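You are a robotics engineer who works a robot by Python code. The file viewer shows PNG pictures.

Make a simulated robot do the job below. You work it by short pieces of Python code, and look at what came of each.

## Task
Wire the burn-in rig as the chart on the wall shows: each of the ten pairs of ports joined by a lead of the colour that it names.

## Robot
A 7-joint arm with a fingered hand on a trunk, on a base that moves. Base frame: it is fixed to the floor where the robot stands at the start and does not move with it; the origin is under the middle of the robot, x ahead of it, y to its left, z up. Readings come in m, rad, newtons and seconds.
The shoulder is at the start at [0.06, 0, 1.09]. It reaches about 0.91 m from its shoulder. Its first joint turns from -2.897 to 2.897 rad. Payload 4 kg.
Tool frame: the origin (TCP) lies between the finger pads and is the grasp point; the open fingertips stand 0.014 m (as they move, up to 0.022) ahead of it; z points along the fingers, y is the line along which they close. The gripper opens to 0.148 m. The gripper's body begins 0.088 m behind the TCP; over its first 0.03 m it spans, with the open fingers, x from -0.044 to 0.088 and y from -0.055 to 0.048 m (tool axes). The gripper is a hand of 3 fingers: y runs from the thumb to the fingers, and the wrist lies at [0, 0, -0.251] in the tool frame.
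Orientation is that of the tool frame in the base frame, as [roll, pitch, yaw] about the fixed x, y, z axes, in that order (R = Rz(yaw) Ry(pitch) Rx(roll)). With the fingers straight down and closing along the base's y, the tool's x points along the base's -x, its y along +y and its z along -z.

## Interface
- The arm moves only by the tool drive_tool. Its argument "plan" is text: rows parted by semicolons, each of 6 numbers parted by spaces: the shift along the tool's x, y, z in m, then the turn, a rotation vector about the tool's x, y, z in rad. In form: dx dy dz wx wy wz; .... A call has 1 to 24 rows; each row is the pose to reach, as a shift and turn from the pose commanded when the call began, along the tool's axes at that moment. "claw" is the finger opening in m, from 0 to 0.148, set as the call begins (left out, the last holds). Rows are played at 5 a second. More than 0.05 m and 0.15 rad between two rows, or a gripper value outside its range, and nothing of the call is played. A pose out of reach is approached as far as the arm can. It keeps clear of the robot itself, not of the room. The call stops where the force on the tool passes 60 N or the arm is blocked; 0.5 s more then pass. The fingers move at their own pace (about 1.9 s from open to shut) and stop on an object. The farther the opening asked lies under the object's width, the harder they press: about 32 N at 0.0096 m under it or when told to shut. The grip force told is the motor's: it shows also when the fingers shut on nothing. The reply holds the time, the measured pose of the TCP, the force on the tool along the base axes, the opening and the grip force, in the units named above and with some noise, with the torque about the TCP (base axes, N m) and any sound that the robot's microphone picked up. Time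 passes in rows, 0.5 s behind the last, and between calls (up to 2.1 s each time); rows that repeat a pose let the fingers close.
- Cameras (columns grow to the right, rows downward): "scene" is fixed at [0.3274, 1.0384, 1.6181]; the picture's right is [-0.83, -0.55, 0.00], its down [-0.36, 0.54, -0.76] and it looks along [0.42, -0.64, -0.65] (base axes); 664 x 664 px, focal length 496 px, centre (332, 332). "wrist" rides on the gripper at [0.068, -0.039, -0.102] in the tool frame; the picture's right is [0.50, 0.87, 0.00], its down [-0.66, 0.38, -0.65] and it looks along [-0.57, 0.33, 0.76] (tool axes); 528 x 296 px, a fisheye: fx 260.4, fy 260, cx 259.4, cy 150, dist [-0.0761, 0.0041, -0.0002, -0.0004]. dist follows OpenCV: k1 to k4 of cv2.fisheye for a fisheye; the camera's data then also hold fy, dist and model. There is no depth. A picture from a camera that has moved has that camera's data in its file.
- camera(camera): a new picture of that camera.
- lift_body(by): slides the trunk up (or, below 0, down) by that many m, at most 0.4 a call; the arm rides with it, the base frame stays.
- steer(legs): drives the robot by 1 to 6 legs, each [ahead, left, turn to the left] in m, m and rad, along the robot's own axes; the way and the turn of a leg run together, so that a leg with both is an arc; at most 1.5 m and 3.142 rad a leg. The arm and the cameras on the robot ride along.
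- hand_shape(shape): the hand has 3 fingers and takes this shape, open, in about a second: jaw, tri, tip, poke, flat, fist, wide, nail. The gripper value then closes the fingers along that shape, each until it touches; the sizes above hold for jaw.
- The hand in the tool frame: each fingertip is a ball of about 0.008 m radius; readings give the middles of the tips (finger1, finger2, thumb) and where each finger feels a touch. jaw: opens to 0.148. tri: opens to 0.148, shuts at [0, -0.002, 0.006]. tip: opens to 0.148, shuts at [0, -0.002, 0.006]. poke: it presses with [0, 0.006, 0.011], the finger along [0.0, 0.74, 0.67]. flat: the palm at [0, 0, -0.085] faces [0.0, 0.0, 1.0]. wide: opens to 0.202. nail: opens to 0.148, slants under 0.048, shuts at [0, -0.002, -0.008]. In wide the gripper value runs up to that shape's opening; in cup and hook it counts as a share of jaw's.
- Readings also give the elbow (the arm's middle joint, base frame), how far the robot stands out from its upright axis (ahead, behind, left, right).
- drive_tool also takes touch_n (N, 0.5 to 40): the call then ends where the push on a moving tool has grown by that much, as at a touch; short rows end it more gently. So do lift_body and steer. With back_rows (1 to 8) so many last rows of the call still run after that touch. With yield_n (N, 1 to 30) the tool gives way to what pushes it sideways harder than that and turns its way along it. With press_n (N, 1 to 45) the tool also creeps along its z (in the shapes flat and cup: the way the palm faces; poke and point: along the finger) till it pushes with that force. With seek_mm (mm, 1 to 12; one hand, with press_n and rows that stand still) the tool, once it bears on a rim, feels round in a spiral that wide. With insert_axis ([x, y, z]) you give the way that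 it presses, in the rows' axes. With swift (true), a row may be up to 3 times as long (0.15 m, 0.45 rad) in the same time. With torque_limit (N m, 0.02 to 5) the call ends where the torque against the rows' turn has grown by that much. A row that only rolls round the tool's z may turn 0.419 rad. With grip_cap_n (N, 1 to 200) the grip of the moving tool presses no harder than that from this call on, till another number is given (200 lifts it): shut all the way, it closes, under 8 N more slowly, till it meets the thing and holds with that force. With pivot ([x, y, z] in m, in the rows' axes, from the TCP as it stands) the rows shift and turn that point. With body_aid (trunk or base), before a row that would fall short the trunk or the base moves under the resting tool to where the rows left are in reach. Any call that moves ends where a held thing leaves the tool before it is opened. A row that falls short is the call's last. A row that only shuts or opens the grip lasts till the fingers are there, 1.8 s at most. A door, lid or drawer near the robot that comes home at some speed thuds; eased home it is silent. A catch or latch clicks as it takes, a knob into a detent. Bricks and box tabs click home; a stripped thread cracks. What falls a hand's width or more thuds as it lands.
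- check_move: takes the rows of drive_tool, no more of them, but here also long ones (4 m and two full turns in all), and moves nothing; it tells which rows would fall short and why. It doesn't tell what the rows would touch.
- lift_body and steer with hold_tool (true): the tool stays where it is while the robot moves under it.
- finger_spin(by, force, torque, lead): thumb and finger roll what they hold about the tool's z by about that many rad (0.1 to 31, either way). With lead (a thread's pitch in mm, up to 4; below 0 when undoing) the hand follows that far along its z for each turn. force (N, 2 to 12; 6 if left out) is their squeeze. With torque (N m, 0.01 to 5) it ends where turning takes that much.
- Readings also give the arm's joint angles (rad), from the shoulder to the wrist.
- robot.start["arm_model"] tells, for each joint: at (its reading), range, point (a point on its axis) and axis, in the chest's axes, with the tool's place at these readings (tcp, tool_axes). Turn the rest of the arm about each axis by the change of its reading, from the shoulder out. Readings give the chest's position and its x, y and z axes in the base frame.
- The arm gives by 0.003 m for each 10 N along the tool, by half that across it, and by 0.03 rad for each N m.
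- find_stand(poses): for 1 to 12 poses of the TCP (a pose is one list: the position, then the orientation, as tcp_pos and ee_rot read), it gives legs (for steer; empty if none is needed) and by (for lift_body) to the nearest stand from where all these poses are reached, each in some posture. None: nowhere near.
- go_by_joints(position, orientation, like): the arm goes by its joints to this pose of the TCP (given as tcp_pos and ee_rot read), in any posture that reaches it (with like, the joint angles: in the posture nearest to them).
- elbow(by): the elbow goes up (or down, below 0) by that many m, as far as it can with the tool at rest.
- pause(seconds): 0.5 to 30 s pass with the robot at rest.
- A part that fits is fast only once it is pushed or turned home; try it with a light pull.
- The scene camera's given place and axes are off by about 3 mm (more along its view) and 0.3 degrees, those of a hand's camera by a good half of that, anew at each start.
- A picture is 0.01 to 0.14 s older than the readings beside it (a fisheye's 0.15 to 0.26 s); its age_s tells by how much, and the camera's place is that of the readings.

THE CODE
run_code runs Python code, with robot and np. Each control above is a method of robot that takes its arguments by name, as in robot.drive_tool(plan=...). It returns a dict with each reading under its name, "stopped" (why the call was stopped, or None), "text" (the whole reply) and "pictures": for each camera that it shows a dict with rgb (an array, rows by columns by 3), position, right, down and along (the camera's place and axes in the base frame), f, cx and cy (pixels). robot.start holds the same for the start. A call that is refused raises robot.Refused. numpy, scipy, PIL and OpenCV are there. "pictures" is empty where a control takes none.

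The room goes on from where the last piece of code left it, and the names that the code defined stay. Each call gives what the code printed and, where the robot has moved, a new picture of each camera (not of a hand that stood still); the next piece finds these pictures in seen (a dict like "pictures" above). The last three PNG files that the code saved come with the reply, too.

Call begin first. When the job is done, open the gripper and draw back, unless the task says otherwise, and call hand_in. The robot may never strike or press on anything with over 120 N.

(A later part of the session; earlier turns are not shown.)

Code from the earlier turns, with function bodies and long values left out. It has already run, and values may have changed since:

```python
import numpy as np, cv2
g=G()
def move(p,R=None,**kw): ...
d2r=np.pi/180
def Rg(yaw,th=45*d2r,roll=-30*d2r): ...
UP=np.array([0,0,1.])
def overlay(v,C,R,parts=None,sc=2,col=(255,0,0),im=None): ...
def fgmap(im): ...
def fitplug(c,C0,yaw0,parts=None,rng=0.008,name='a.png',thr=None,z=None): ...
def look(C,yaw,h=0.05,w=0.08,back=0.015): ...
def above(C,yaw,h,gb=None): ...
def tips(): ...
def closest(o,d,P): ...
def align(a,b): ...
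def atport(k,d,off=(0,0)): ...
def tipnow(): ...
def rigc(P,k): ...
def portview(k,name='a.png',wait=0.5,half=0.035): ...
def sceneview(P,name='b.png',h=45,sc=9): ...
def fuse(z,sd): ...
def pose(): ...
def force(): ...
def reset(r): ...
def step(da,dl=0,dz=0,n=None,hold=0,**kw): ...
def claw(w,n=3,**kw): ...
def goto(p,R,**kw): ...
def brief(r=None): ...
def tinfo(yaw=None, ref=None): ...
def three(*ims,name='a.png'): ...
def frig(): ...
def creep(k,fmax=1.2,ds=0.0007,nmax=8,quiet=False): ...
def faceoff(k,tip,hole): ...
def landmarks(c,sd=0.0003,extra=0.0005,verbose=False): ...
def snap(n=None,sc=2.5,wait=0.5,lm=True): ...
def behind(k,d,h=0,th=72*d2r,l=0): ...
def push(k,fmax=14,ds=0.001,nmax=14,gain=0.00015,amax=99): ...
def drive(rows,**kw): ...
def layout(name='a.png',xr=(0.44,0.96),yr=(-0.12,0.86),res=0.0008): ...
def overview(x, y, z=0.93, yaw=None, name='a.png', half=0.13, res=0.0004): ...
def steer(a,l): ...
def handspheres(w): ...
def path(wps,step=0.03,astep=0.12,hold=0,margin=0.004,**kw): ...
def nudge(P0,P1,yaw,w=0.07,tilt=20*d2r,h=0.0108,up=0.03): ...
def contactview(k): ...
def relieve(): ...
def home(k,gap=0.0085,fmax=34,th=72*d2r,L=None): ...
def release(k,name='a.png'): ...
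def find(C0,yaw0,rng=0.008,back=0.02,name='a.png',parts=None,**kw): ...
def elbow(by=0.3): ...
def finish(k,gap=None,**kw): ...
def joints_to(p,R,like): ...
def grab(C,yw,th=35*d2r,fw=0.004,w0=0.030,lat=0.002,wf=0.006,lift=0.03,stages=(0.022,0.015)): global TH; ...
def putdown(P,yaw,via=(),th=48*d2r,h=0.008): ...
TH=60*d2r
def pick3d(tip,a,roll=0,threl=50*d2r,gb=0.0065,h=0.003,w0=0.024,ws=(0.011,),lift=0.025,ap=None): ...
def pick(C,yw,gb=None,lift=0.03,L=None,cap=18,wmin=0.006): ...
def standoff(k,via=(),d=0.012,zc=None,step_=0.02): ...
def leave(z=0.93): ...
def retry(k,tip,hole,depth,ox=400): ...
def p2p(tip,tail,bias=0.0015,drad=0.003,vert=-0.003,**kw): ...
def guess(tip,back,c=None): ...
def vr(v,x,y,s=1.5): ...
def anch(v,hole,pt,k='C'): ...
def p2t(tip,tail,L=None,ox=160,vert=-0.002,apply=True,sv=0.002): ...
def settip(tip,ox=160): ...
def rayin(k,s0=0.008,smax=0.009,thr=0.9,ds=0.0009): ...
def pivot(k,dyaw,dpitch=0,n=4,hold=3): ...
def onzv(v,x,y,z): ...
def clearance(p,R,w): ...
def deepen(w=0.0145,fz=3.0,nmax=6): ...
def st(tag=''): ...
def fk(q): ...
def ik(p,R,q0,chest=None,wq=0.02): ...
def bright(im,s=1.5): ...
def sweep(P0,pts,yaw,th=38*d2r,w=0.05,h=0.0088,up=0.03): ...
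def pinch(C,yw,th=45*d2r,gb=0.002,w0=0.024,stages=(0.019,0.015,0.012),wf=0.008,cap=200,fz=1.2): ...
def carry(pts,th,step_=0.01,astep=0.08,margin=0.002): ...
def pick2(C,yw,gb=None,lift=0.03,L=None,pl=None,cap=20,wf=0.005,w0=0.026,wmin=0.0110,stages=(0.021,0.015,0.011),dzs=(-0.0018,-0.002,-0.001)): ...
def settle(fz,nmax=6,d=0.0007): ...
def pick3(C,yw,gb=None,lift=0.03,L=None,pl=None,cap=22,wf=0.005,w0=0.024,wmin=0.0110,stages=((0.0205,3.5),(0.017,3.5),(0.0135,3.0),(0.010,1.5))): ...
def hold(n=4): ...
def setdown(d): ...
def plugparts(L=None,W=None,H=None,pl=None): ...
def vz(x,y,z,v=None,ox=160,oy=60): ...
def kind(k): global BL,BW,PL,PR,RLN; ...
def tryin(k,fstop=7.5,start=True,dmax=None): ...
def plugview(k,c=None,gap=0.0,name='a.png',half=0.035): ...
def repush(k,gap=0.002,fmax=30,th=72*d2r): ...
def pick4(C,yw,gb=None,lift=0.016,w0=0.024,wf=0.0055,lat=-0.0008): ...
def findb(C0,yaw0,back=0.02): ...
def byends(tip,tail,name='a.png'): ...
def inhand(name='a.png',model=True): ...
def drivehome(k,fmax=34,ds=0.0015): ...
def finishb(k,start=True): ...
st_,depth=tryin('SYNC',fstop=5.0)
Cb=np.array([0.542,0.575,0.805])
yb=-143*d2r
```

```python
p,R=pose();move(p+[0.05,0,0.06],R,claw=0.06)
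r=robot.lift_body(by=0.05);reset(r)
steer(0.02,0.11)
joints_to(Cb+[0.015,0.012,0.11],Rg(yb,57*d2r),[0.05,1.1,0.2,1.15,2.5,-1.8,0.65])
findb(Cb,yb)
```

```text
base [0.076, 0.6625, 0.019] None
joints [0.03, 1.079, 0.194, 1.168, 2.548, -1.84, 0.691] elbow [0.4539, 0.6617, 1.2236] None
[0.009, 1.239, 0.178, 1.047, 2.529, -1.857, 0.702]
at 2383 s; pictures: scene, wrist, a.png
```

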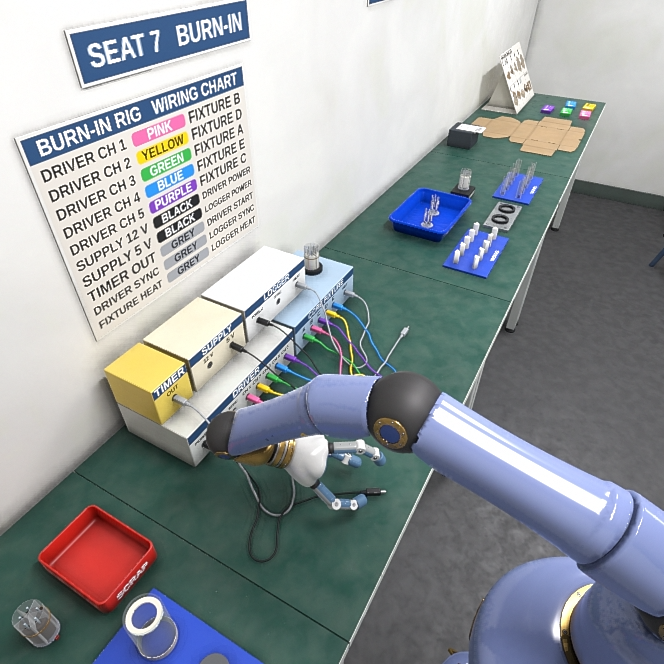

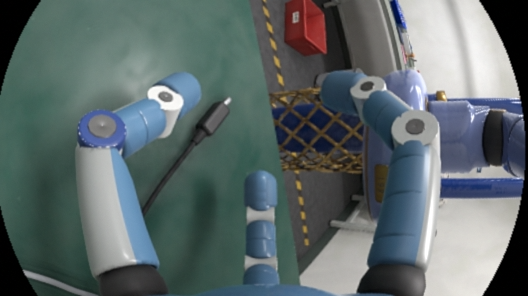

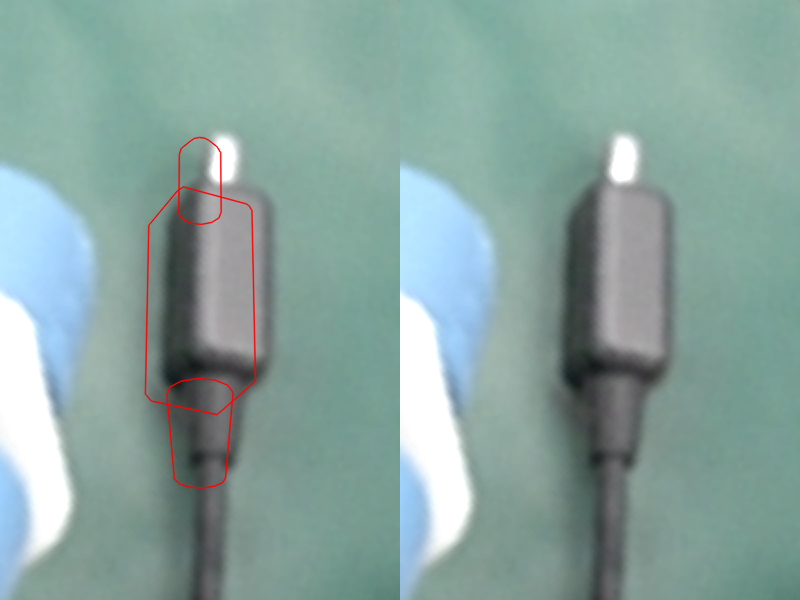

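```python
C,yw=byends((223,130),(212,458),name=None)
ok=pick4(C,yw,gb=0.0055,w0=0.026,lat=-0.0012);o,im=inhand();print(g.r['joint angles'])
```

```text
C [0.5382 0.5752 0.8052] yaw -145.22377475113078 len 0.04844304947432894
STOPPED stopped in row 9: the force on the tool changed by as much as was aske
z0 4.0 True  tips [[15.9, 0.1, 35.5], [-0.4, -19.6, 8.9], [0.9, 18.0, 8.7]] touch [None, None, [5.2, 16.2, 0.5]]
0.0205 h 2.6 F [-0.1 -0.2  1.6] w 0.0188 gf 1.8  tips [[10.4, -0.2, 29.3], [-0.5, -12.5, 10.9], [-0.1, 13.0, 10.3]] touch [None, [1.4, -5.6, 10.0], [0.5, 6.6, 8.9]]
0.0175 h 0.8 F [ 0.5 -0.6  4. ] w 0.0178 gf 0.1  tips [[13.4, 1.1, 29.1], [1.0, -13.4, 8.0], [-0.1, 13.0, 8.4]] touch [None, [-14.7, -28.0, -0.9], [6.5, 12.1, -0.3]]
0.0145 h 0.1 F [-0.   0.3  2.2] w 0.0148 gf 3.3  tips [[9.7, 0.4, 24.8], [0.6, -13.5, 9.3], [0.8, 12.8, 9.0]] touch [None, [0.8, -6.6, 7.8], [2.3, 6.0, 5.3]]
0.0115 h -1.3 F [ 1.4 -0.5  5.5] w 0.0122 gf 2.1  tips [[6.5, -1.0, 20.6], [1.1, -12.7, 7.6], [1.6, 11.6, 8.0]] touch [None, [1.8, -6.5, 8.3], [4.9, 7.0, 4.3]]
0.0085 h -1.3 F [ 0.5 -0.   4.8] w 0.0127 gf 13.9  tips [[3.3, -0.2, 17.6], [1.4, -12.2, 8.8], [2.3, 10.7, 7.7]] touch [[7.7, -2.3, 11.1], [2.1, -6.4, 8.6], [1.5, 5.1, 6.5]]
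0.0055 h -1.3 F [-0.6  0.2  5.4] w 0.0135 gf 25.5  tips [[1.6, -0.5, 17.9], [1.8, -11.0, 8.5], [0.2, 11.1, 7.9]] touch [[6.3, -0.6, 10.6], [1.6, -6.2, 8.8], [1.5, 6.2, 7.7]]
hold w 0.0127 gf 16.8 [[4.1, -1.5, -5.4], [1.1, -5.6, -7.8], [1.2, 6.1, -7.6]]
  tips [[1.4, 0.2, 32.8], [1.1, -10.4, 24.0], [0.5, 11.4, 23.8]] touch [[4.4, -2.0, 26.3], [1.2, -5.9, 23.2], [1.9, 5.8, 23.7]]
[0.038, 1.272, 0.182, 1.098, 2.548, -1.785, 0.761]
at 2412 s; pictures: scene, wrist, a.png
```

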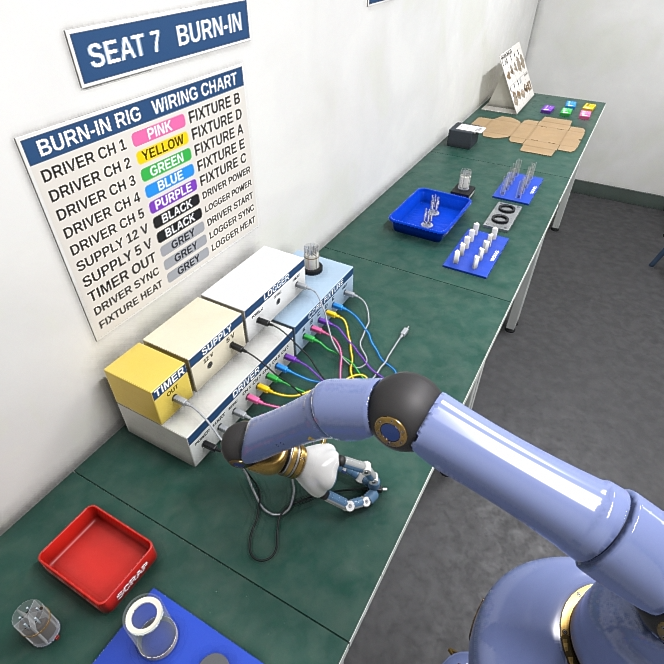

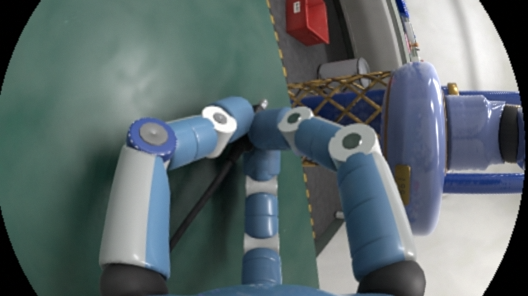

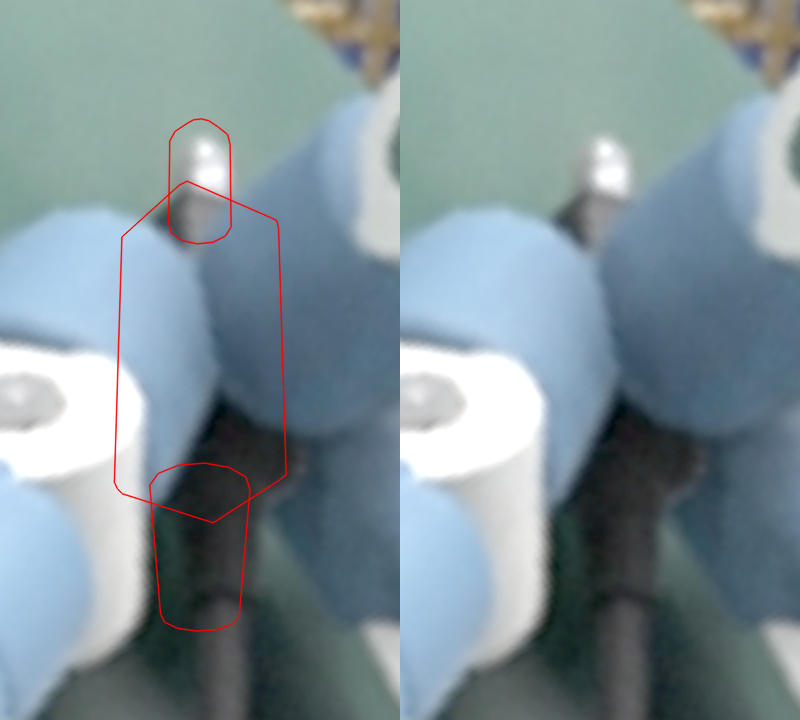

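```python
carry([(0.548,0.545,0.04,-118),(0.58,0.52,0.042,-82),(0.635,0.515,0.045,-42),(0.70,0.535,0.05,-8)],TH,step_=0.009,astep=0.07)
hold(2);o,im=inhand();sceneview(np.array([0.70,0.64,0.83]),h=80,sc=5)
```

```text
t 2420.2 p [0.6981, 0.5346, 0.8603] cp [0.6984 0.5349 0.8593] F [-0.4 -0.1  0.2] w 0.0126 gf 17.3 stop 
  tips [[1.8, 1.0, 60.6], [2.0, -10.2, 54.4], [1.1, 10.3, 51.7]] touch [[3.4, -1.1, 54.1], [1.4, -6.3, 54.3], [0.9, 5.4, 52.0]]
[0.265, 0.817, -0.019, 2.157, -0.145, -0.883, 1.091]
hold w 0.0132 gf 17.5 [[3.0, -0.7, -5.2], [1.3, -5.9, -5.8], [0.9, 6.1, -7.4]]
at 2422 s; pictures: scene, wrist, a.png, b.png
```

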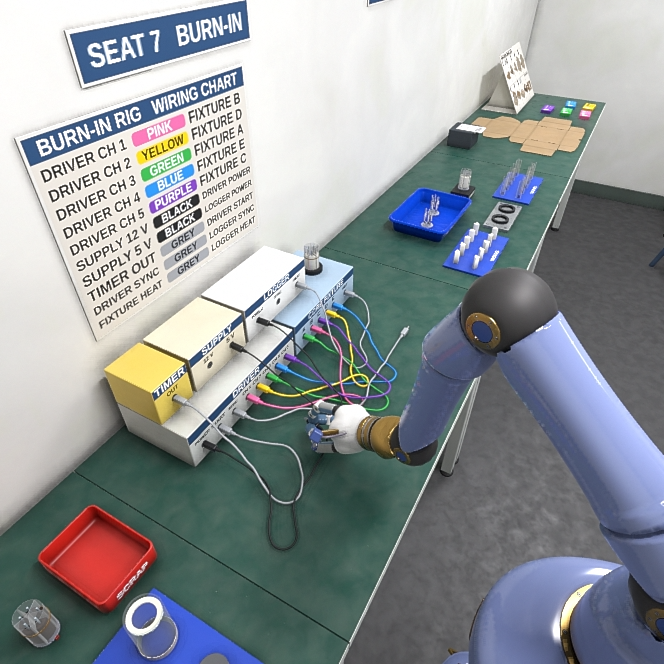

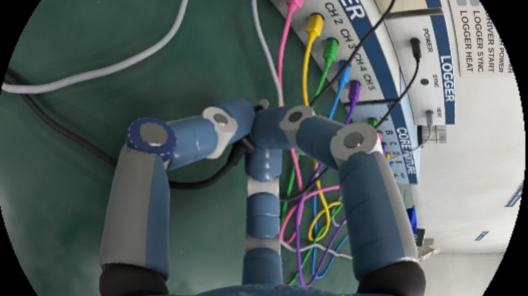

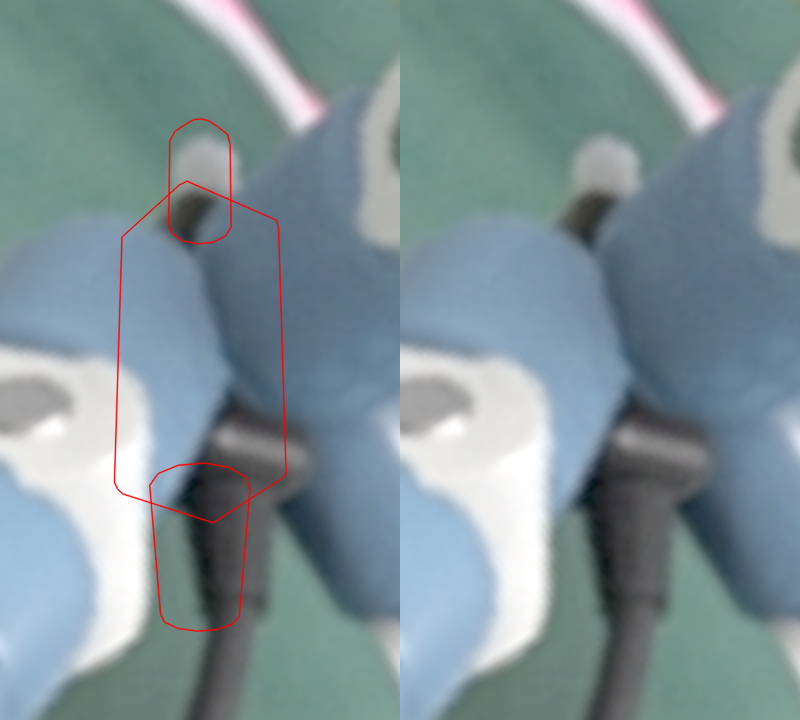

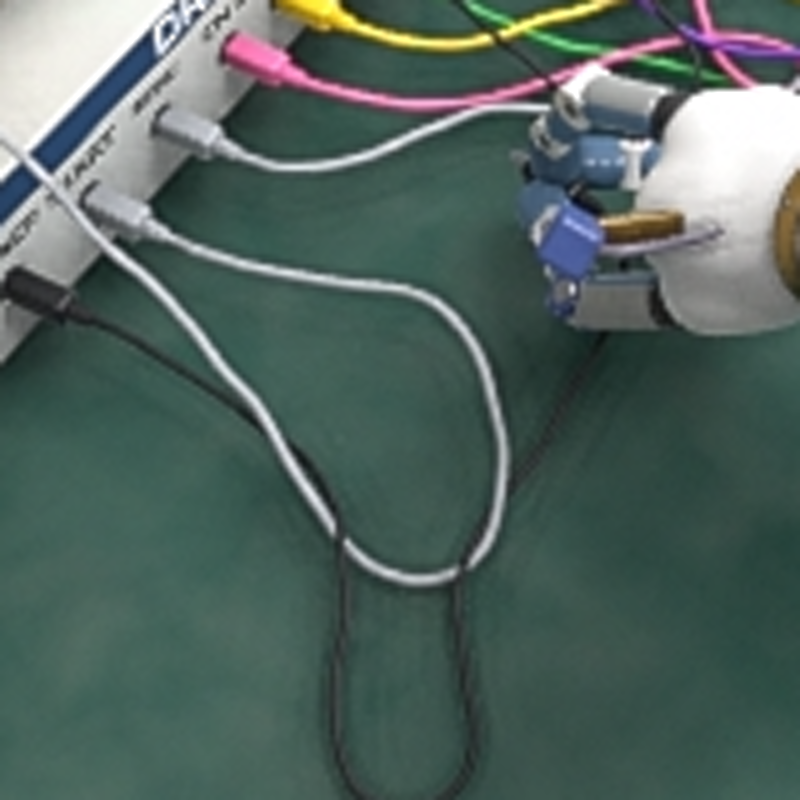

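```python
r=robot.lift_body(by=0.055,touch_n=10);reset(r);print(r['stopped'],r['tcp_pos'])
r=robot.steer(legs=[[0.01,-0.09,0]],hold_tool=True);reset(r);print(r['robot x, y, heading'],r['stopped'],r['tcp_pos'],r['width'],r['joint angles'])
carry([(0.76,0.56,0.115,0),(0.815,0.572,0.14,4),(0.872,0.574,0.148,4)],TH,step_=0.008)
sceneview(np.array([0.74,0.64,0.85]),h=80,sc=5)
standoff('V12',zc=0.95,step_=0.008);hold(2)
```

```text
None [0.699, 0.5348, 0.9137]
[0.0895, 0.5691, 0.008] None [0.6996, 0.5369, 0.9144] 0.0128 [0.061, 0.794, 0.03, 2.243, 0.138, -0.944, 1.007]
t 2435.0 p [0.8712, 0.5745, 0.9556] cp [0.8709 0.5741 0.9562] F [-0.3 -0.3 -0.2] w 0.0137 gf 19.1 stop 
  tips [[1.0, -0.3, 158.4], [2.1, -10.2, 151.3], [0.9, 10.3, 148.9]] touch [[3.1, -1.4, 151.8], [0.9, -6.4, 151.1], [-0.1, 5.5, 149.0]]
[0.134, 0.915, 0.122, 1.611, -0.136, -0.419, 1.033]
t 2439.1 p [0.8828, 0.5729, 0.937] cp [0.8828 0.573  0.9357] F [ 0.22  0.04 -0.12] w 0.013 gf 18.2 stop 
  tips [[1.4, -0.0, 137.1], [1.9, -10.2, 130.8], [1.0, 10.2, 128.3]] touch [[4.5, -0.9, 130.7], [0.8, -6.1, 130.2], [0.4, 6.2, 129.0]]
tip [-12.4914  -0.3463  -0.7218] joints [0.117, 0.988, 0.108, 1.534, -0.113, -0.421, 1.016] elbow [0.4467, 0.5458, 1.3026]
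hold w 0.0130 gf 18.0 [[3.8, -1.3, -5.1], [1.2, -5.7, -5.8], [0.9, 5.5, -6.7]]
at 2440 s; pictures: scene, wrist, b.png, a.png
```

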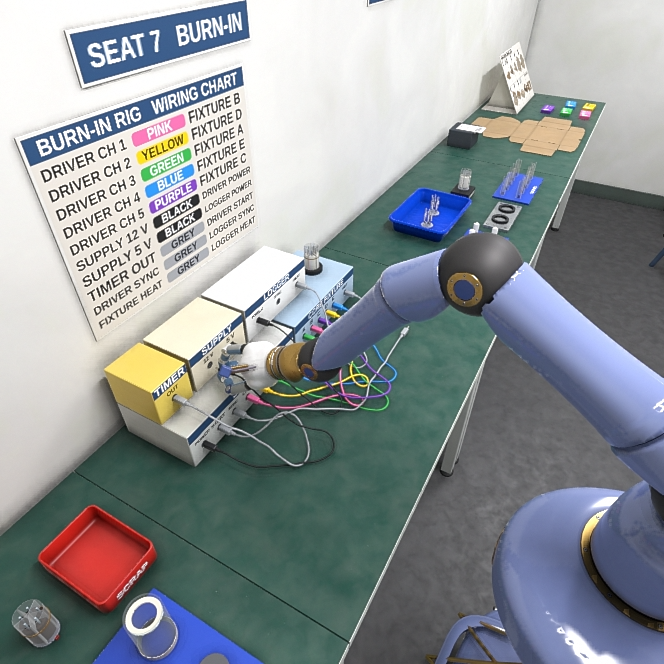

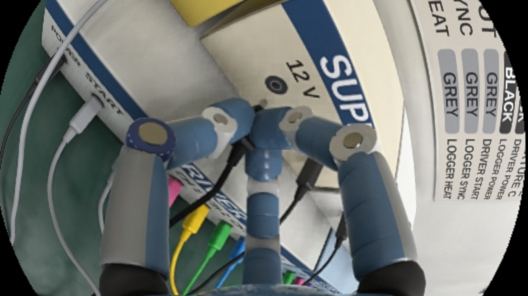

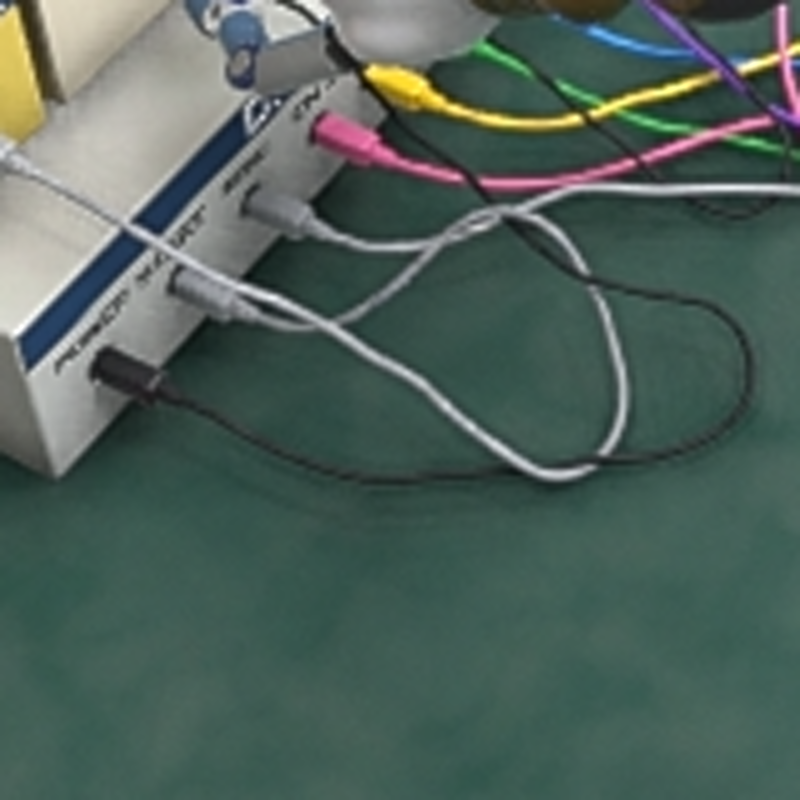

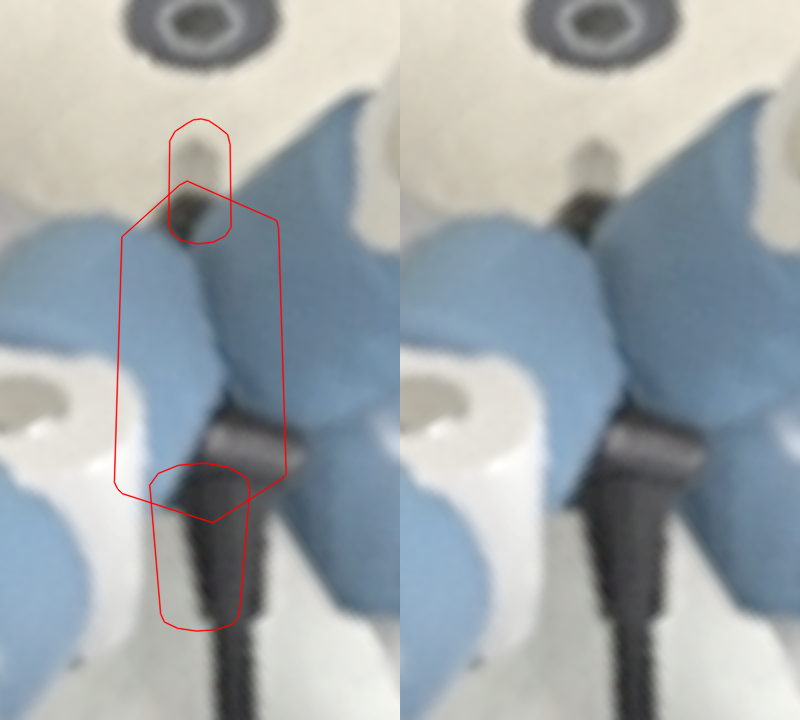

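```python
p2p((196,146),(234,611),vert=-0.0025,drad=0.0015)
ok=finishb('V12');print(ok)
if ok:
    p,R=pose();move([0.66,0.70,1.08],R)
    layout('b.png',xr=(0.44,1.0),yr=(-0.10,0.86),res=0.001)
```

```text
res [ 0.58 -0.77 -0.48 -1.17] tip moved [-0.1 -1.4 -2.5] pitch -5.8 yaw -0.2
-2.0 [-0.1 -0.1 -0.3] ; -1.0 [-0.3 -0.3 -0.1] ; 0.2 [ 0.1  0.1 -0.3] ; 1.3 [-0.1 -0.8  0.1] ; 2.1 [-0.8 -1.2 -0.8] ; 2.9 [-1.3 -1.2 -0.6] ; 3.4 [-2.3 -0.6  0.4] ; 4.3 [-2.7 -0.3  0.2] ; 4.8 [-3.9 -0.4  0.7] ; 5.2 [-5.4 -0.3  1. ] ; 5.8 [-6.8 -0.8  1.5] ; 6.7 [-7.  -0.1  1.5] ; 7.1 [-8.5  0.1  1.7] ; 
tip [10.2656 -1.5624 -0.0071]
in 7.129753949304028
F [-0.1 -0.   0.8] w 0.0056  tips [[9.2, -0.1, 133.8], [2.8, -9.4, 117.9], [3.9, 8.9, 119.8]] touch [[8.9, -0.5, 128.7], [6.1, -4.3, 120.8], [5.8, 3.8, 121.3]]
0.5 [-3.  0.  2.] ; 1.2 [-5. -0.  2.] ; 1.0 [-10.  -0.   1.] ; 2.3 [-10.  -0.   1.] ; 2.2 [-15.  -1.   1.] ; 2.8 [-17.  -0.   2.] ; 3.9 [-18.  -0.   3.] ; 3.5 [-24.   0.   3.] ; 4.2 [-26.  -0.   2.] ; 5.2 [-27.   0.   1.] ; 6.1 [-29.   0.   2.] ; 8.7 [-26.  -0.   3.] snap; 
SNAP None
j [0.154, 0.723, 0.124, 1.911, -0.119, -0.586, 1.026]
True
at 2490 s; pictures: scene, wrist, a.png, b.png
```

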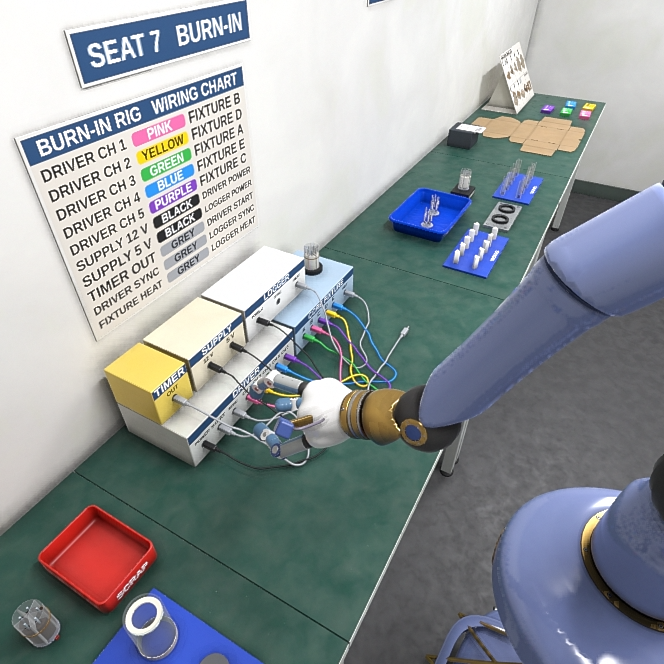

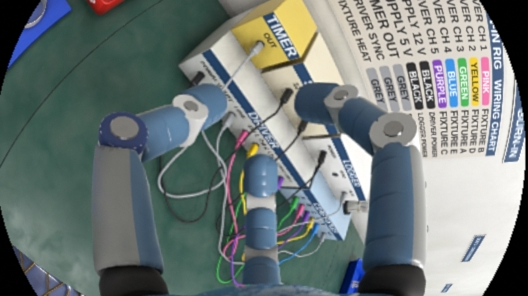

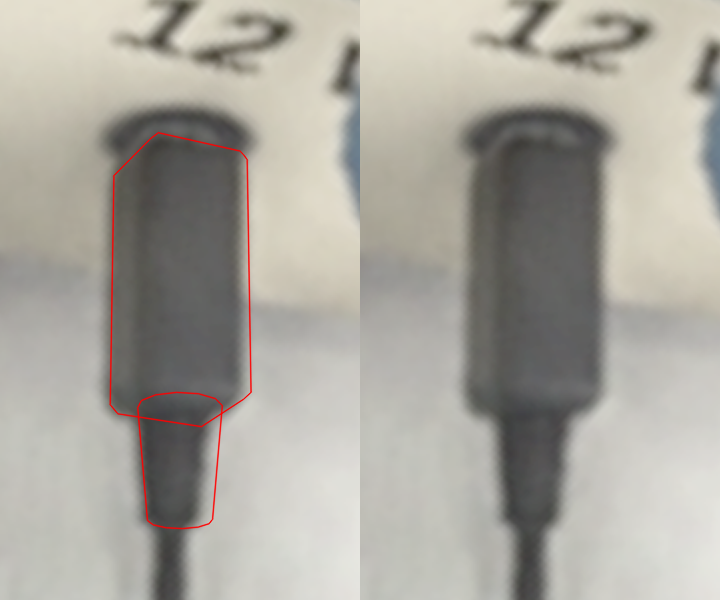

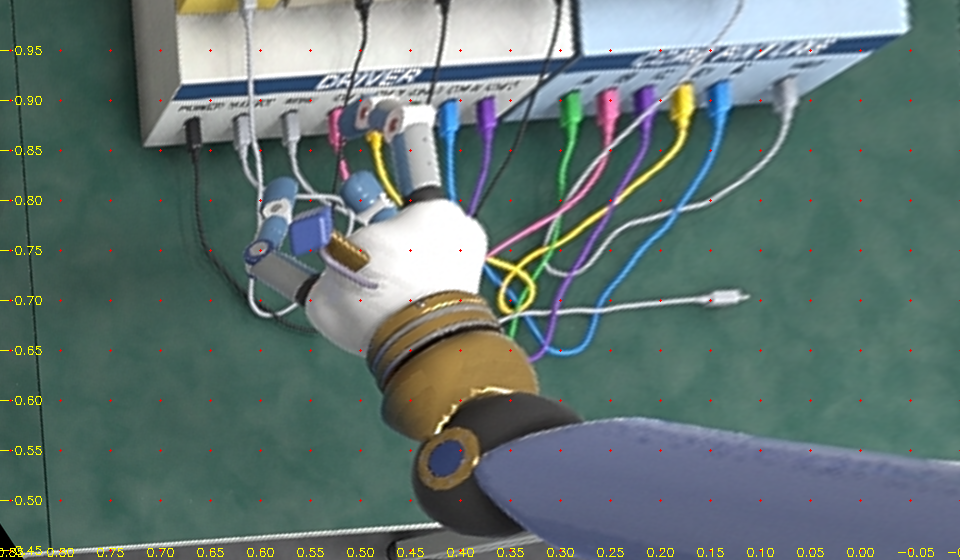

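```python
kind('grey')
p,R=pose();move([0.68,0.57,1.05],R)
steer(0.02,-0.26)
c=overview(0.72,0.33,z=0.96,half=0.24,res=0.0004,name='a.png');print(g.r['joint angles'])
```

```text
base [0.1144, 0.3104, 0.009] None
[0.25, 0.586, 0.314, 2.105, 0.375, -0.267, 1.581]
at 2500 s; pictures: scene, wrist, a.png
```

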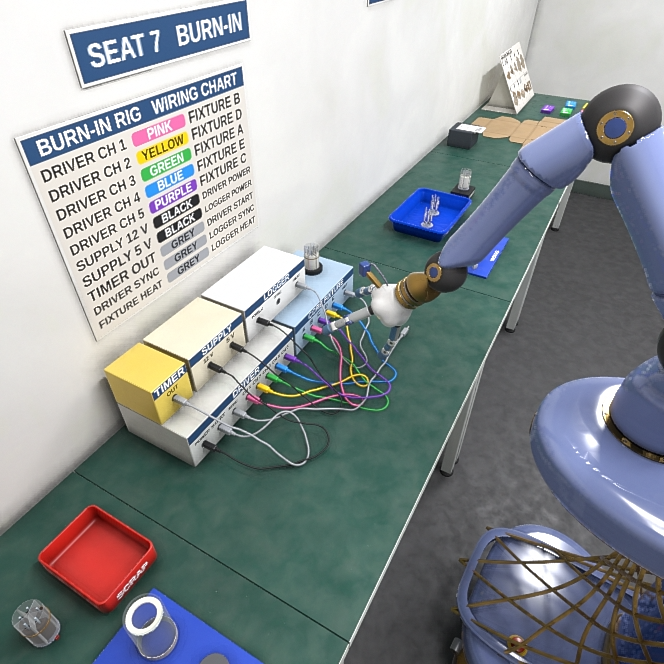

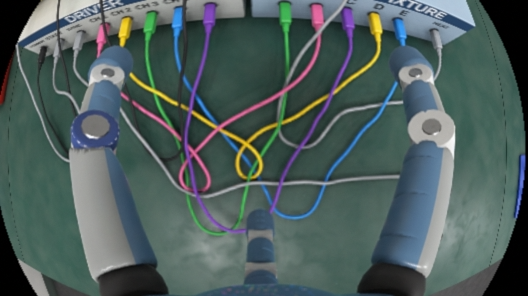

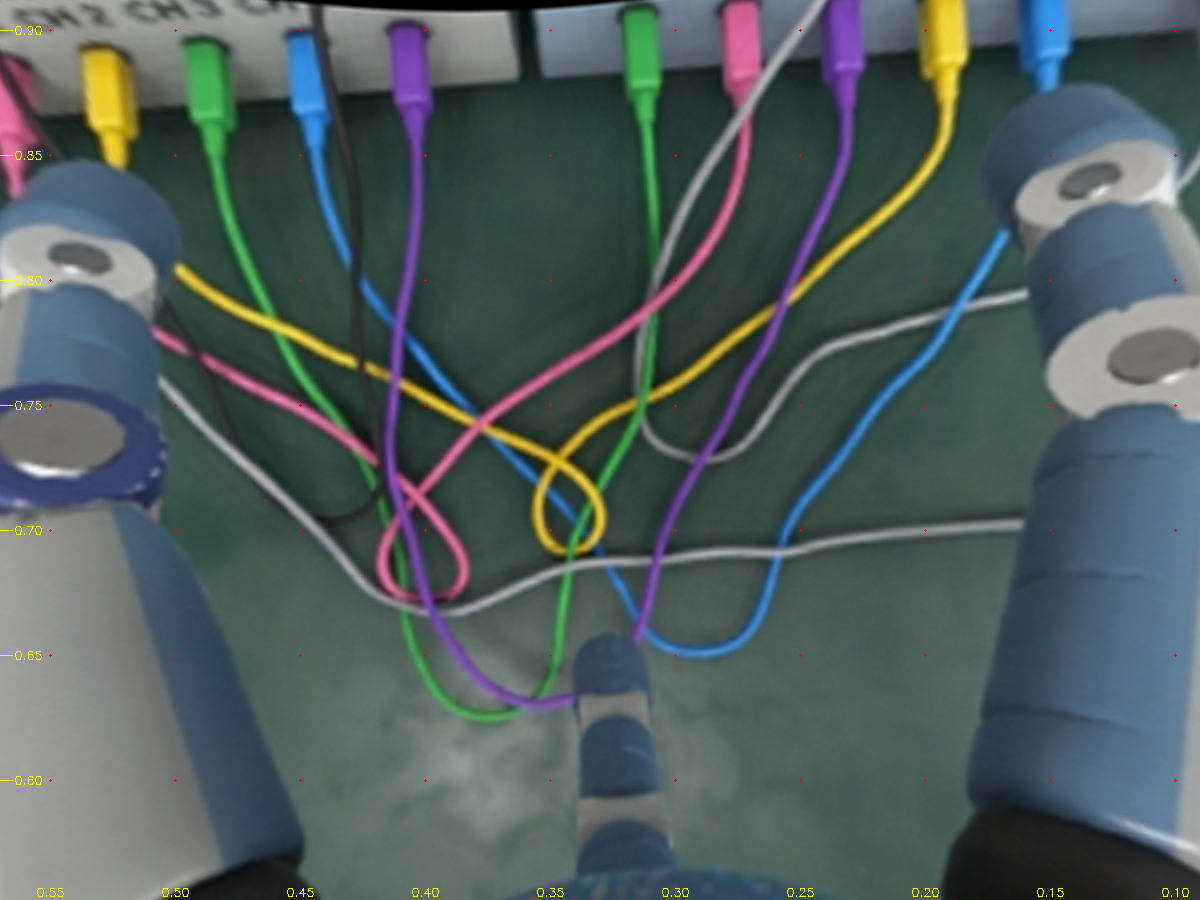

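```python
claw(0.07,5)
Cg=np.array([0.703,0.135,0.806]);yg=-87*d2r
joints_to(Cg+[0,0.02,0.125],Rg(yg,TH),[0.0,1.0,0.1,1.4,1.8,-1.4,0.3])
C,yw=find(Cg,yg)
```

```text
joints [0.0, 1.011, 0.161, 1.508, 1.84, -1.283, 0.391] elbow [0.4766, 0.3188, 1.2959] None
plug [0.7018 0.1373 0.8058] yaw -86.3 shift mm [-1.2201  2.3012] score 0.71
joints [-0.014, 1.161, 0.14, 1.438, 1.806, -1.248, 0.471] elbow [0.4964, 0.3234, 1.2502]
at 2507 s; pictures: scene, wrist, a.png
```

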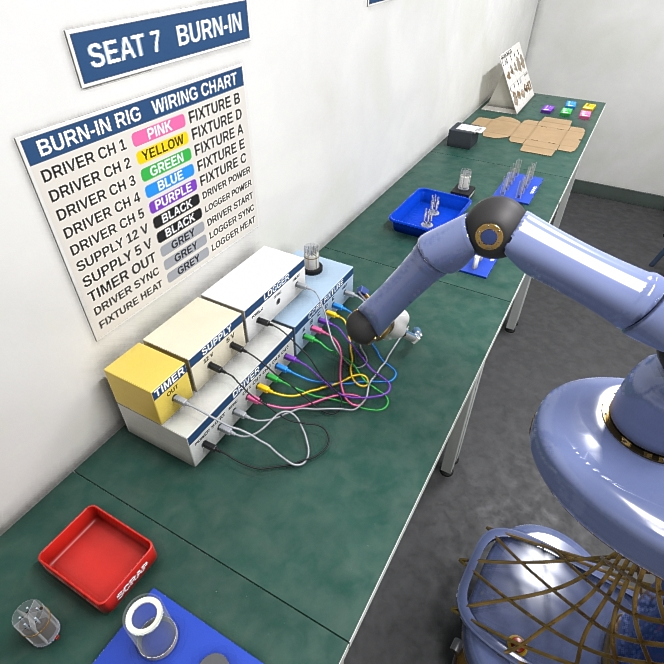

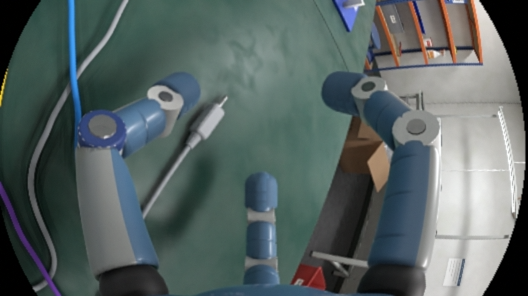

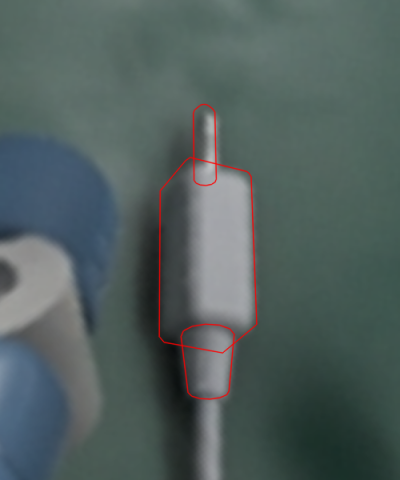

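```python
ok=pick4(C,yw,lat=-0.0012,w0=0.025);o,im=inhand()
```

```text
STOPPED stopped in row 10: the force on the tool changed by as much as was ask
z0 4.2 True  tips [[15.9, -0.3, 35.5], [0.7, -17.6, 10.6], [-0.0, 17.3, 9.6]] touch [None, [0.9, -20.5, 1.0], [5.2, 16.9, -0.0]]
0.0205 h 2.8 F [-0.1 -0.1  1.2] w 0.0192 gf 1.0  tips [[11.6, 0.5, 29.4], [0.2, -12.1, 9.8], [0.0, 14.6, 10.7]] touch [None, [0.7, -4.8, 10.8], [0.0, 6.2, 10.5]]
0.0175 h 0.7 F [ 0.4 -0.4  3.5] w 0.018 gf 0.1  tips [[14.2, -0.7, 29.7], [0.9, -14.3, 8.8], [0.7, 13.8, 8.3]] touch [None, [-15.0, -27.7, -0.7], [5.3, 12.2, -0.9]]
0.0145 h 0.0 F [0.1 0.3 4.3] w 0.0141 gf 2.6  tips [[7.1, -0.6, 22.5], [1.6, -12.4, 9.1], [0.8, 11.6, 9.0]] touch [None, [1.7, -7.1, 9.4], [4.5, 8.0, 4.6]]
0.0115 h -0.7 F [0.6 0.5 4. ] w 0.0127 gf 5.8  tips [[2.7, 0.1, 19.6], [1.8, -11.2, 9.1], [1.4, 11.2, 7.4]] touch [[3.1, -1.0, 12.4], [1.5, -6.9, 9.0], [3.4, 6.9, 5.5]]
0.0085 h -1.4 F [1.  0.9 6.4] w 0.0122 gf 12.9  tips [[2.2, -0.1, 17.9], [1.8, -11.2, 8.4], [1.1, 10.4, 7.2]] touch [[6.5, -4.1, 11.7], [1.7, -6.3, 8.2], [2.3, 5.2, 7.0]]
0.0055 h -1.4 F [0.5 0.3 6.5] w 0.0129 gf 25.1  tips [[2.2, -0.1, 17.9], [1.2, -9.9, 9.8], [1.2, 10.1, 8.2]] touch [[8.0, -2.2, 11.2], [1.3, -5.4, 9.7], [1.0, 5.7, 8.0]]
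hold w 0.0130 gf 17.8 [[4.0, -1.6, -5.4], [1.3, -5.8, -7.6], [1.2, 6.6, -7.9]]
  tips [[0.5, -0.3, 32.2], [2.2, -10.4, 23.4], [1.3, 10.5, 22.6]] touch [[4.2, -1.7, 25.6], [0.6, -5.5, 23.2], [1.3, 6.8, 22.9]]
at 2535 s; pictures: scene, wrist, a.png
```

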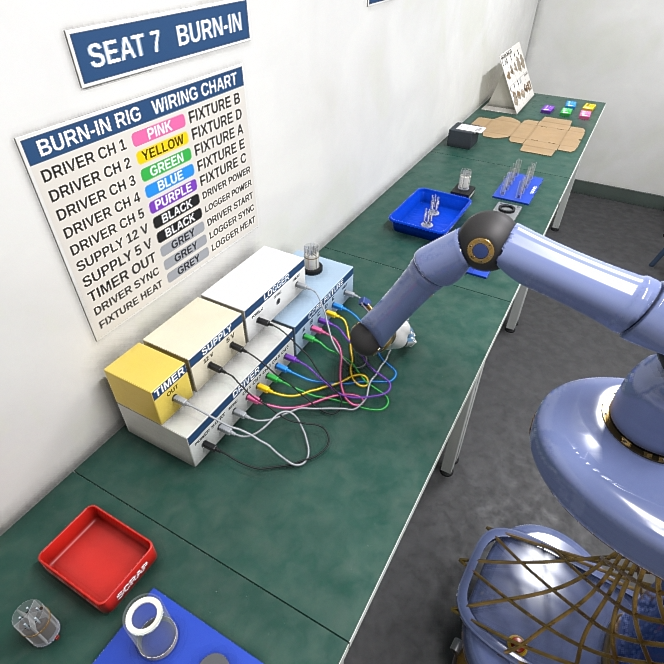

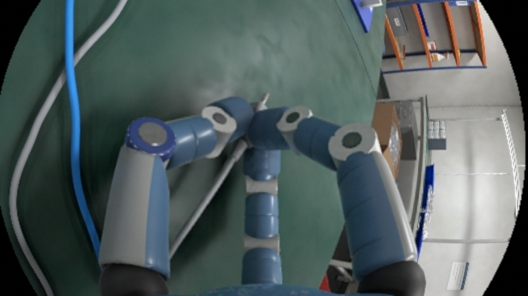

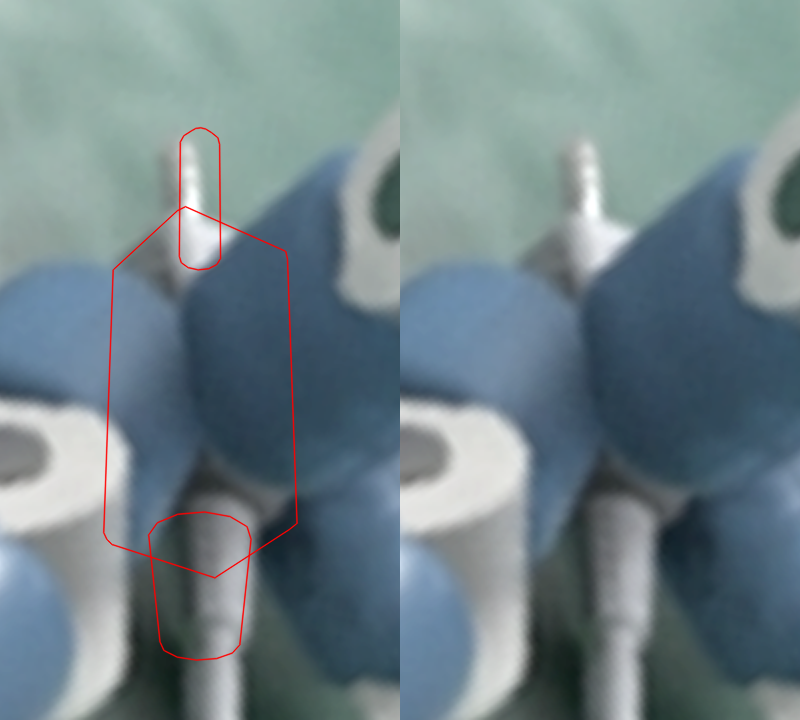

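```python
carry([(0.735,0.14,0.05,-62),(0.785,0.165,0.07,-42),(0.815,0.20,0.10,-28)],TH,step_=0.008,astep=0.06);hold(2);print(force())
if g.r['width']>0.008 and not g.r['stopped']:
    carry([(0.84,0.25,0.135,-14),(0.87,0.30,0.15,-3)],TH,step_=0.007,astep=0.06);hold(2);print(force())
sceneview(np.array([0.77,0.40,0.84]),h=80,sc=5);o,im=inhand()
```

```text
t 2539.8 p [0.8138, 0.2016, 0.9078] cp [0.8138 0.201  0.9083] F [-0.1  0.  -0.2] w 0.0129 gf 17.4 stop 
  tips [[1.3, 1.0, 109.9], [1.4, -10.9, 101.0], [0.7, 10.0, 100.6]] touch [[3.4, -1.9, 103.8], [0.6, -5.4, 101.8], [1.6, 5.8, 100.5]]
[0.042, 0.932, 0.024, 1.812, 0.661, -0.717, 0.745]
hold w 0.0125 gf 17.2 [[3.0, -0.8, -5.2], [1.1, -6.1, -5.7], [1.0, 5.9, -7.5]]
[-0.15 -0.02 -0.04]
t 2545.2 p [0.87, 0.3006, 0.9575] cp [0.8692 0.3003 0.9581] F [-0.2 -0.3  0.6] w 0.0129 gf 17.6 stop 
  tips [[1.7, 0.3, 159.3], [1.7, -11.0, 151.7], [0.6, 10.0, 150.5]] touch [[3.6, -1.4, 153.5], [1.1, -6.1, 152.9], [0.0, 6.0, 151.2]]
[0.134, 0.869, 0.171, 1.724, 0.204, -0.51, 0.771]
hold w 0.0129 gf 17.5 [[4.0, -2.4, -5.2], [1.5, -6.1, -6.0], [0.8, 5.6, -7.2]]
[-0.04  0.6  -0.34]
at 2547 s; pictures: scene, wrist, b.png, a.png
```

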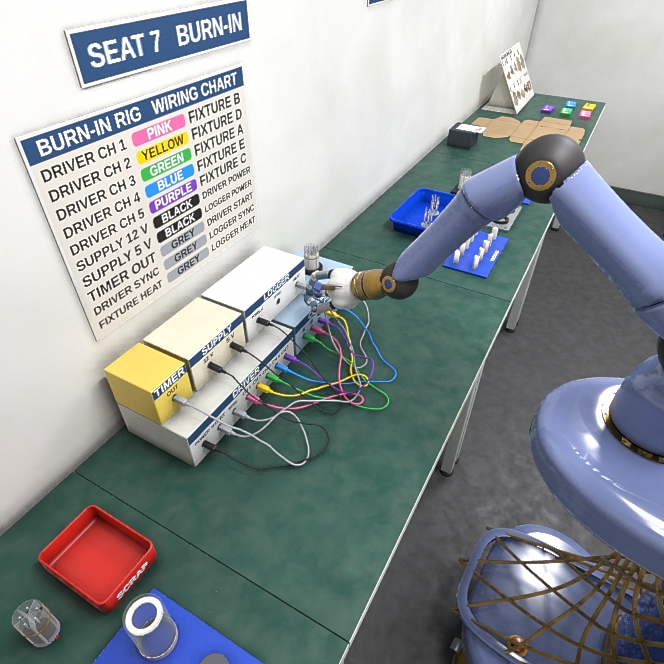

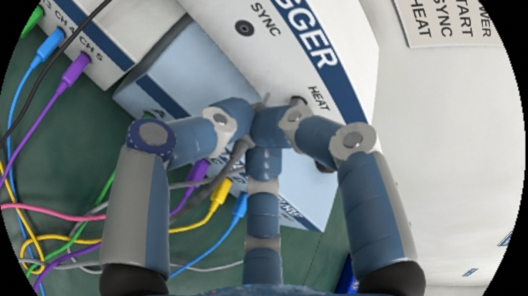

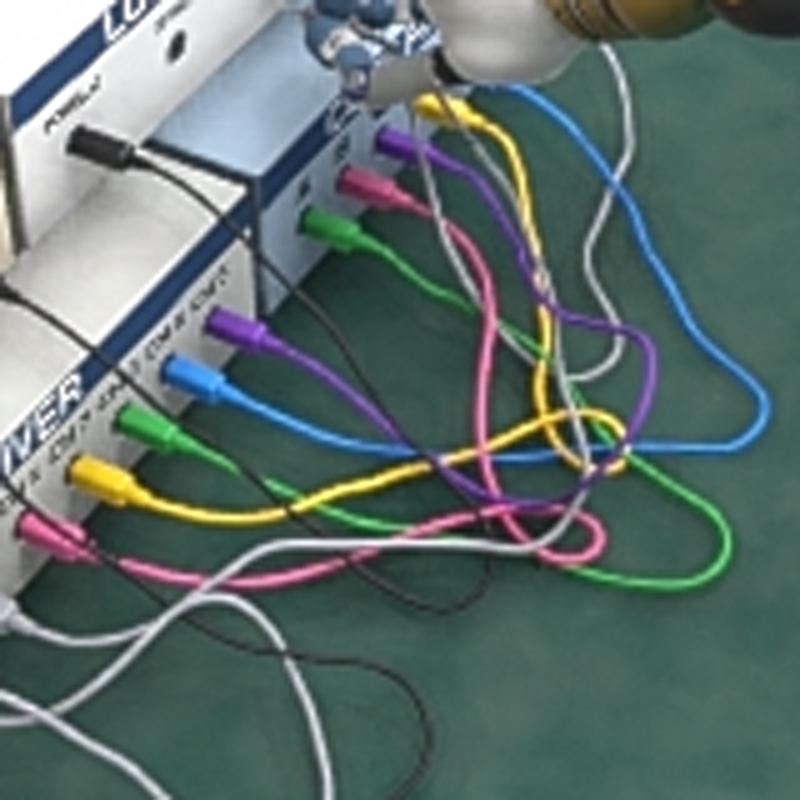

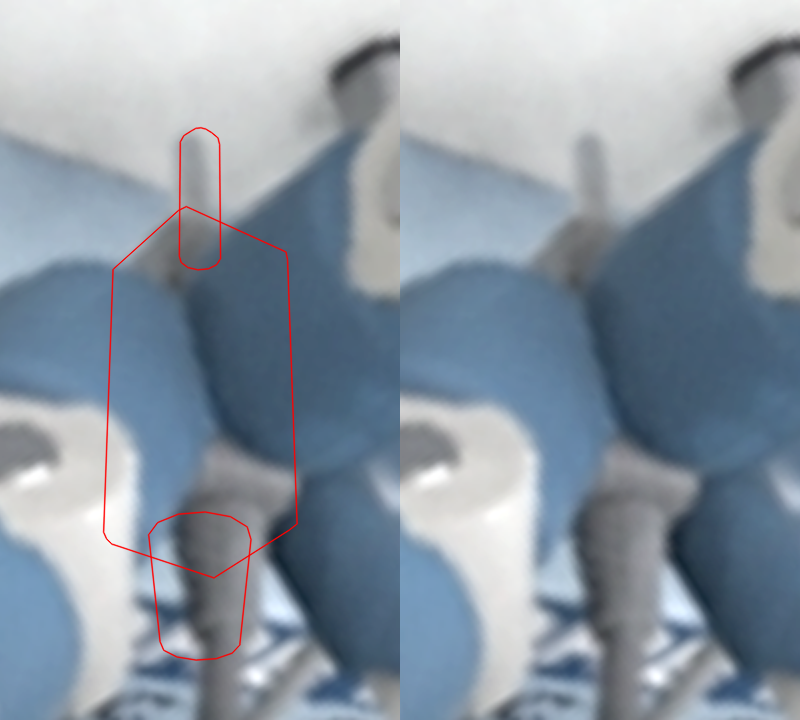

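```python
carry([(0.897,0.325,0.15,2)],TH,step_=0.006)
standoff('LSYNC',zc=0.95,step_=0.007);hold(2)
```

```text
t 2548.6 p [0.8969, 0.3246, 0.9601] cp [0.8959 0.3249 0.9589] F [ 0.3 -0.6  0.5] w 0.0128 gf 17.3 stop 
  tips [[1.7, 0.3, 160.1], [1.7, -11.0, 152.5], [0.7, 10.0, 151.3]] touch [[4.3, -1.6, 153.6], [1.2, -6.0, 153.3], [0.4, 5.4, 152.2]]
[0.148, 0.918, 0.216, 1.609, 0.119, -0.428, 0.768]
t 2553.1 p [0.8969, 0.3289, 0.9361] cp [0.8966 0.3291 0.9355] F [ 0.06 -0.06 -0.69] w 0.013 gf 17.5 stop 
  tips [[1.1, -0.6, 137.2], [1.6, -11.0, 129.0], [0.8, 10.0, 127.9]] touch [[4.1, -3.0, 131.3], [1.3, -6.3, 129.5], [1.1, 5.9, 127.5]]
tip [-11.8044   0.2895  -0.3817] joints [0.175, 0.981, 0.25, 1.588, 0.054, -0.461, 0.775] elbow [0.4671, 0.2697, 1.3015]
hold w 0.0130 gf 17.2 [[4.4, -2.3, -5.1], [1.2, -6.0, -6.4], [1.3, 6.1, -7.6]]
at 2554 s; pictures: scene, wrist, a.png
```

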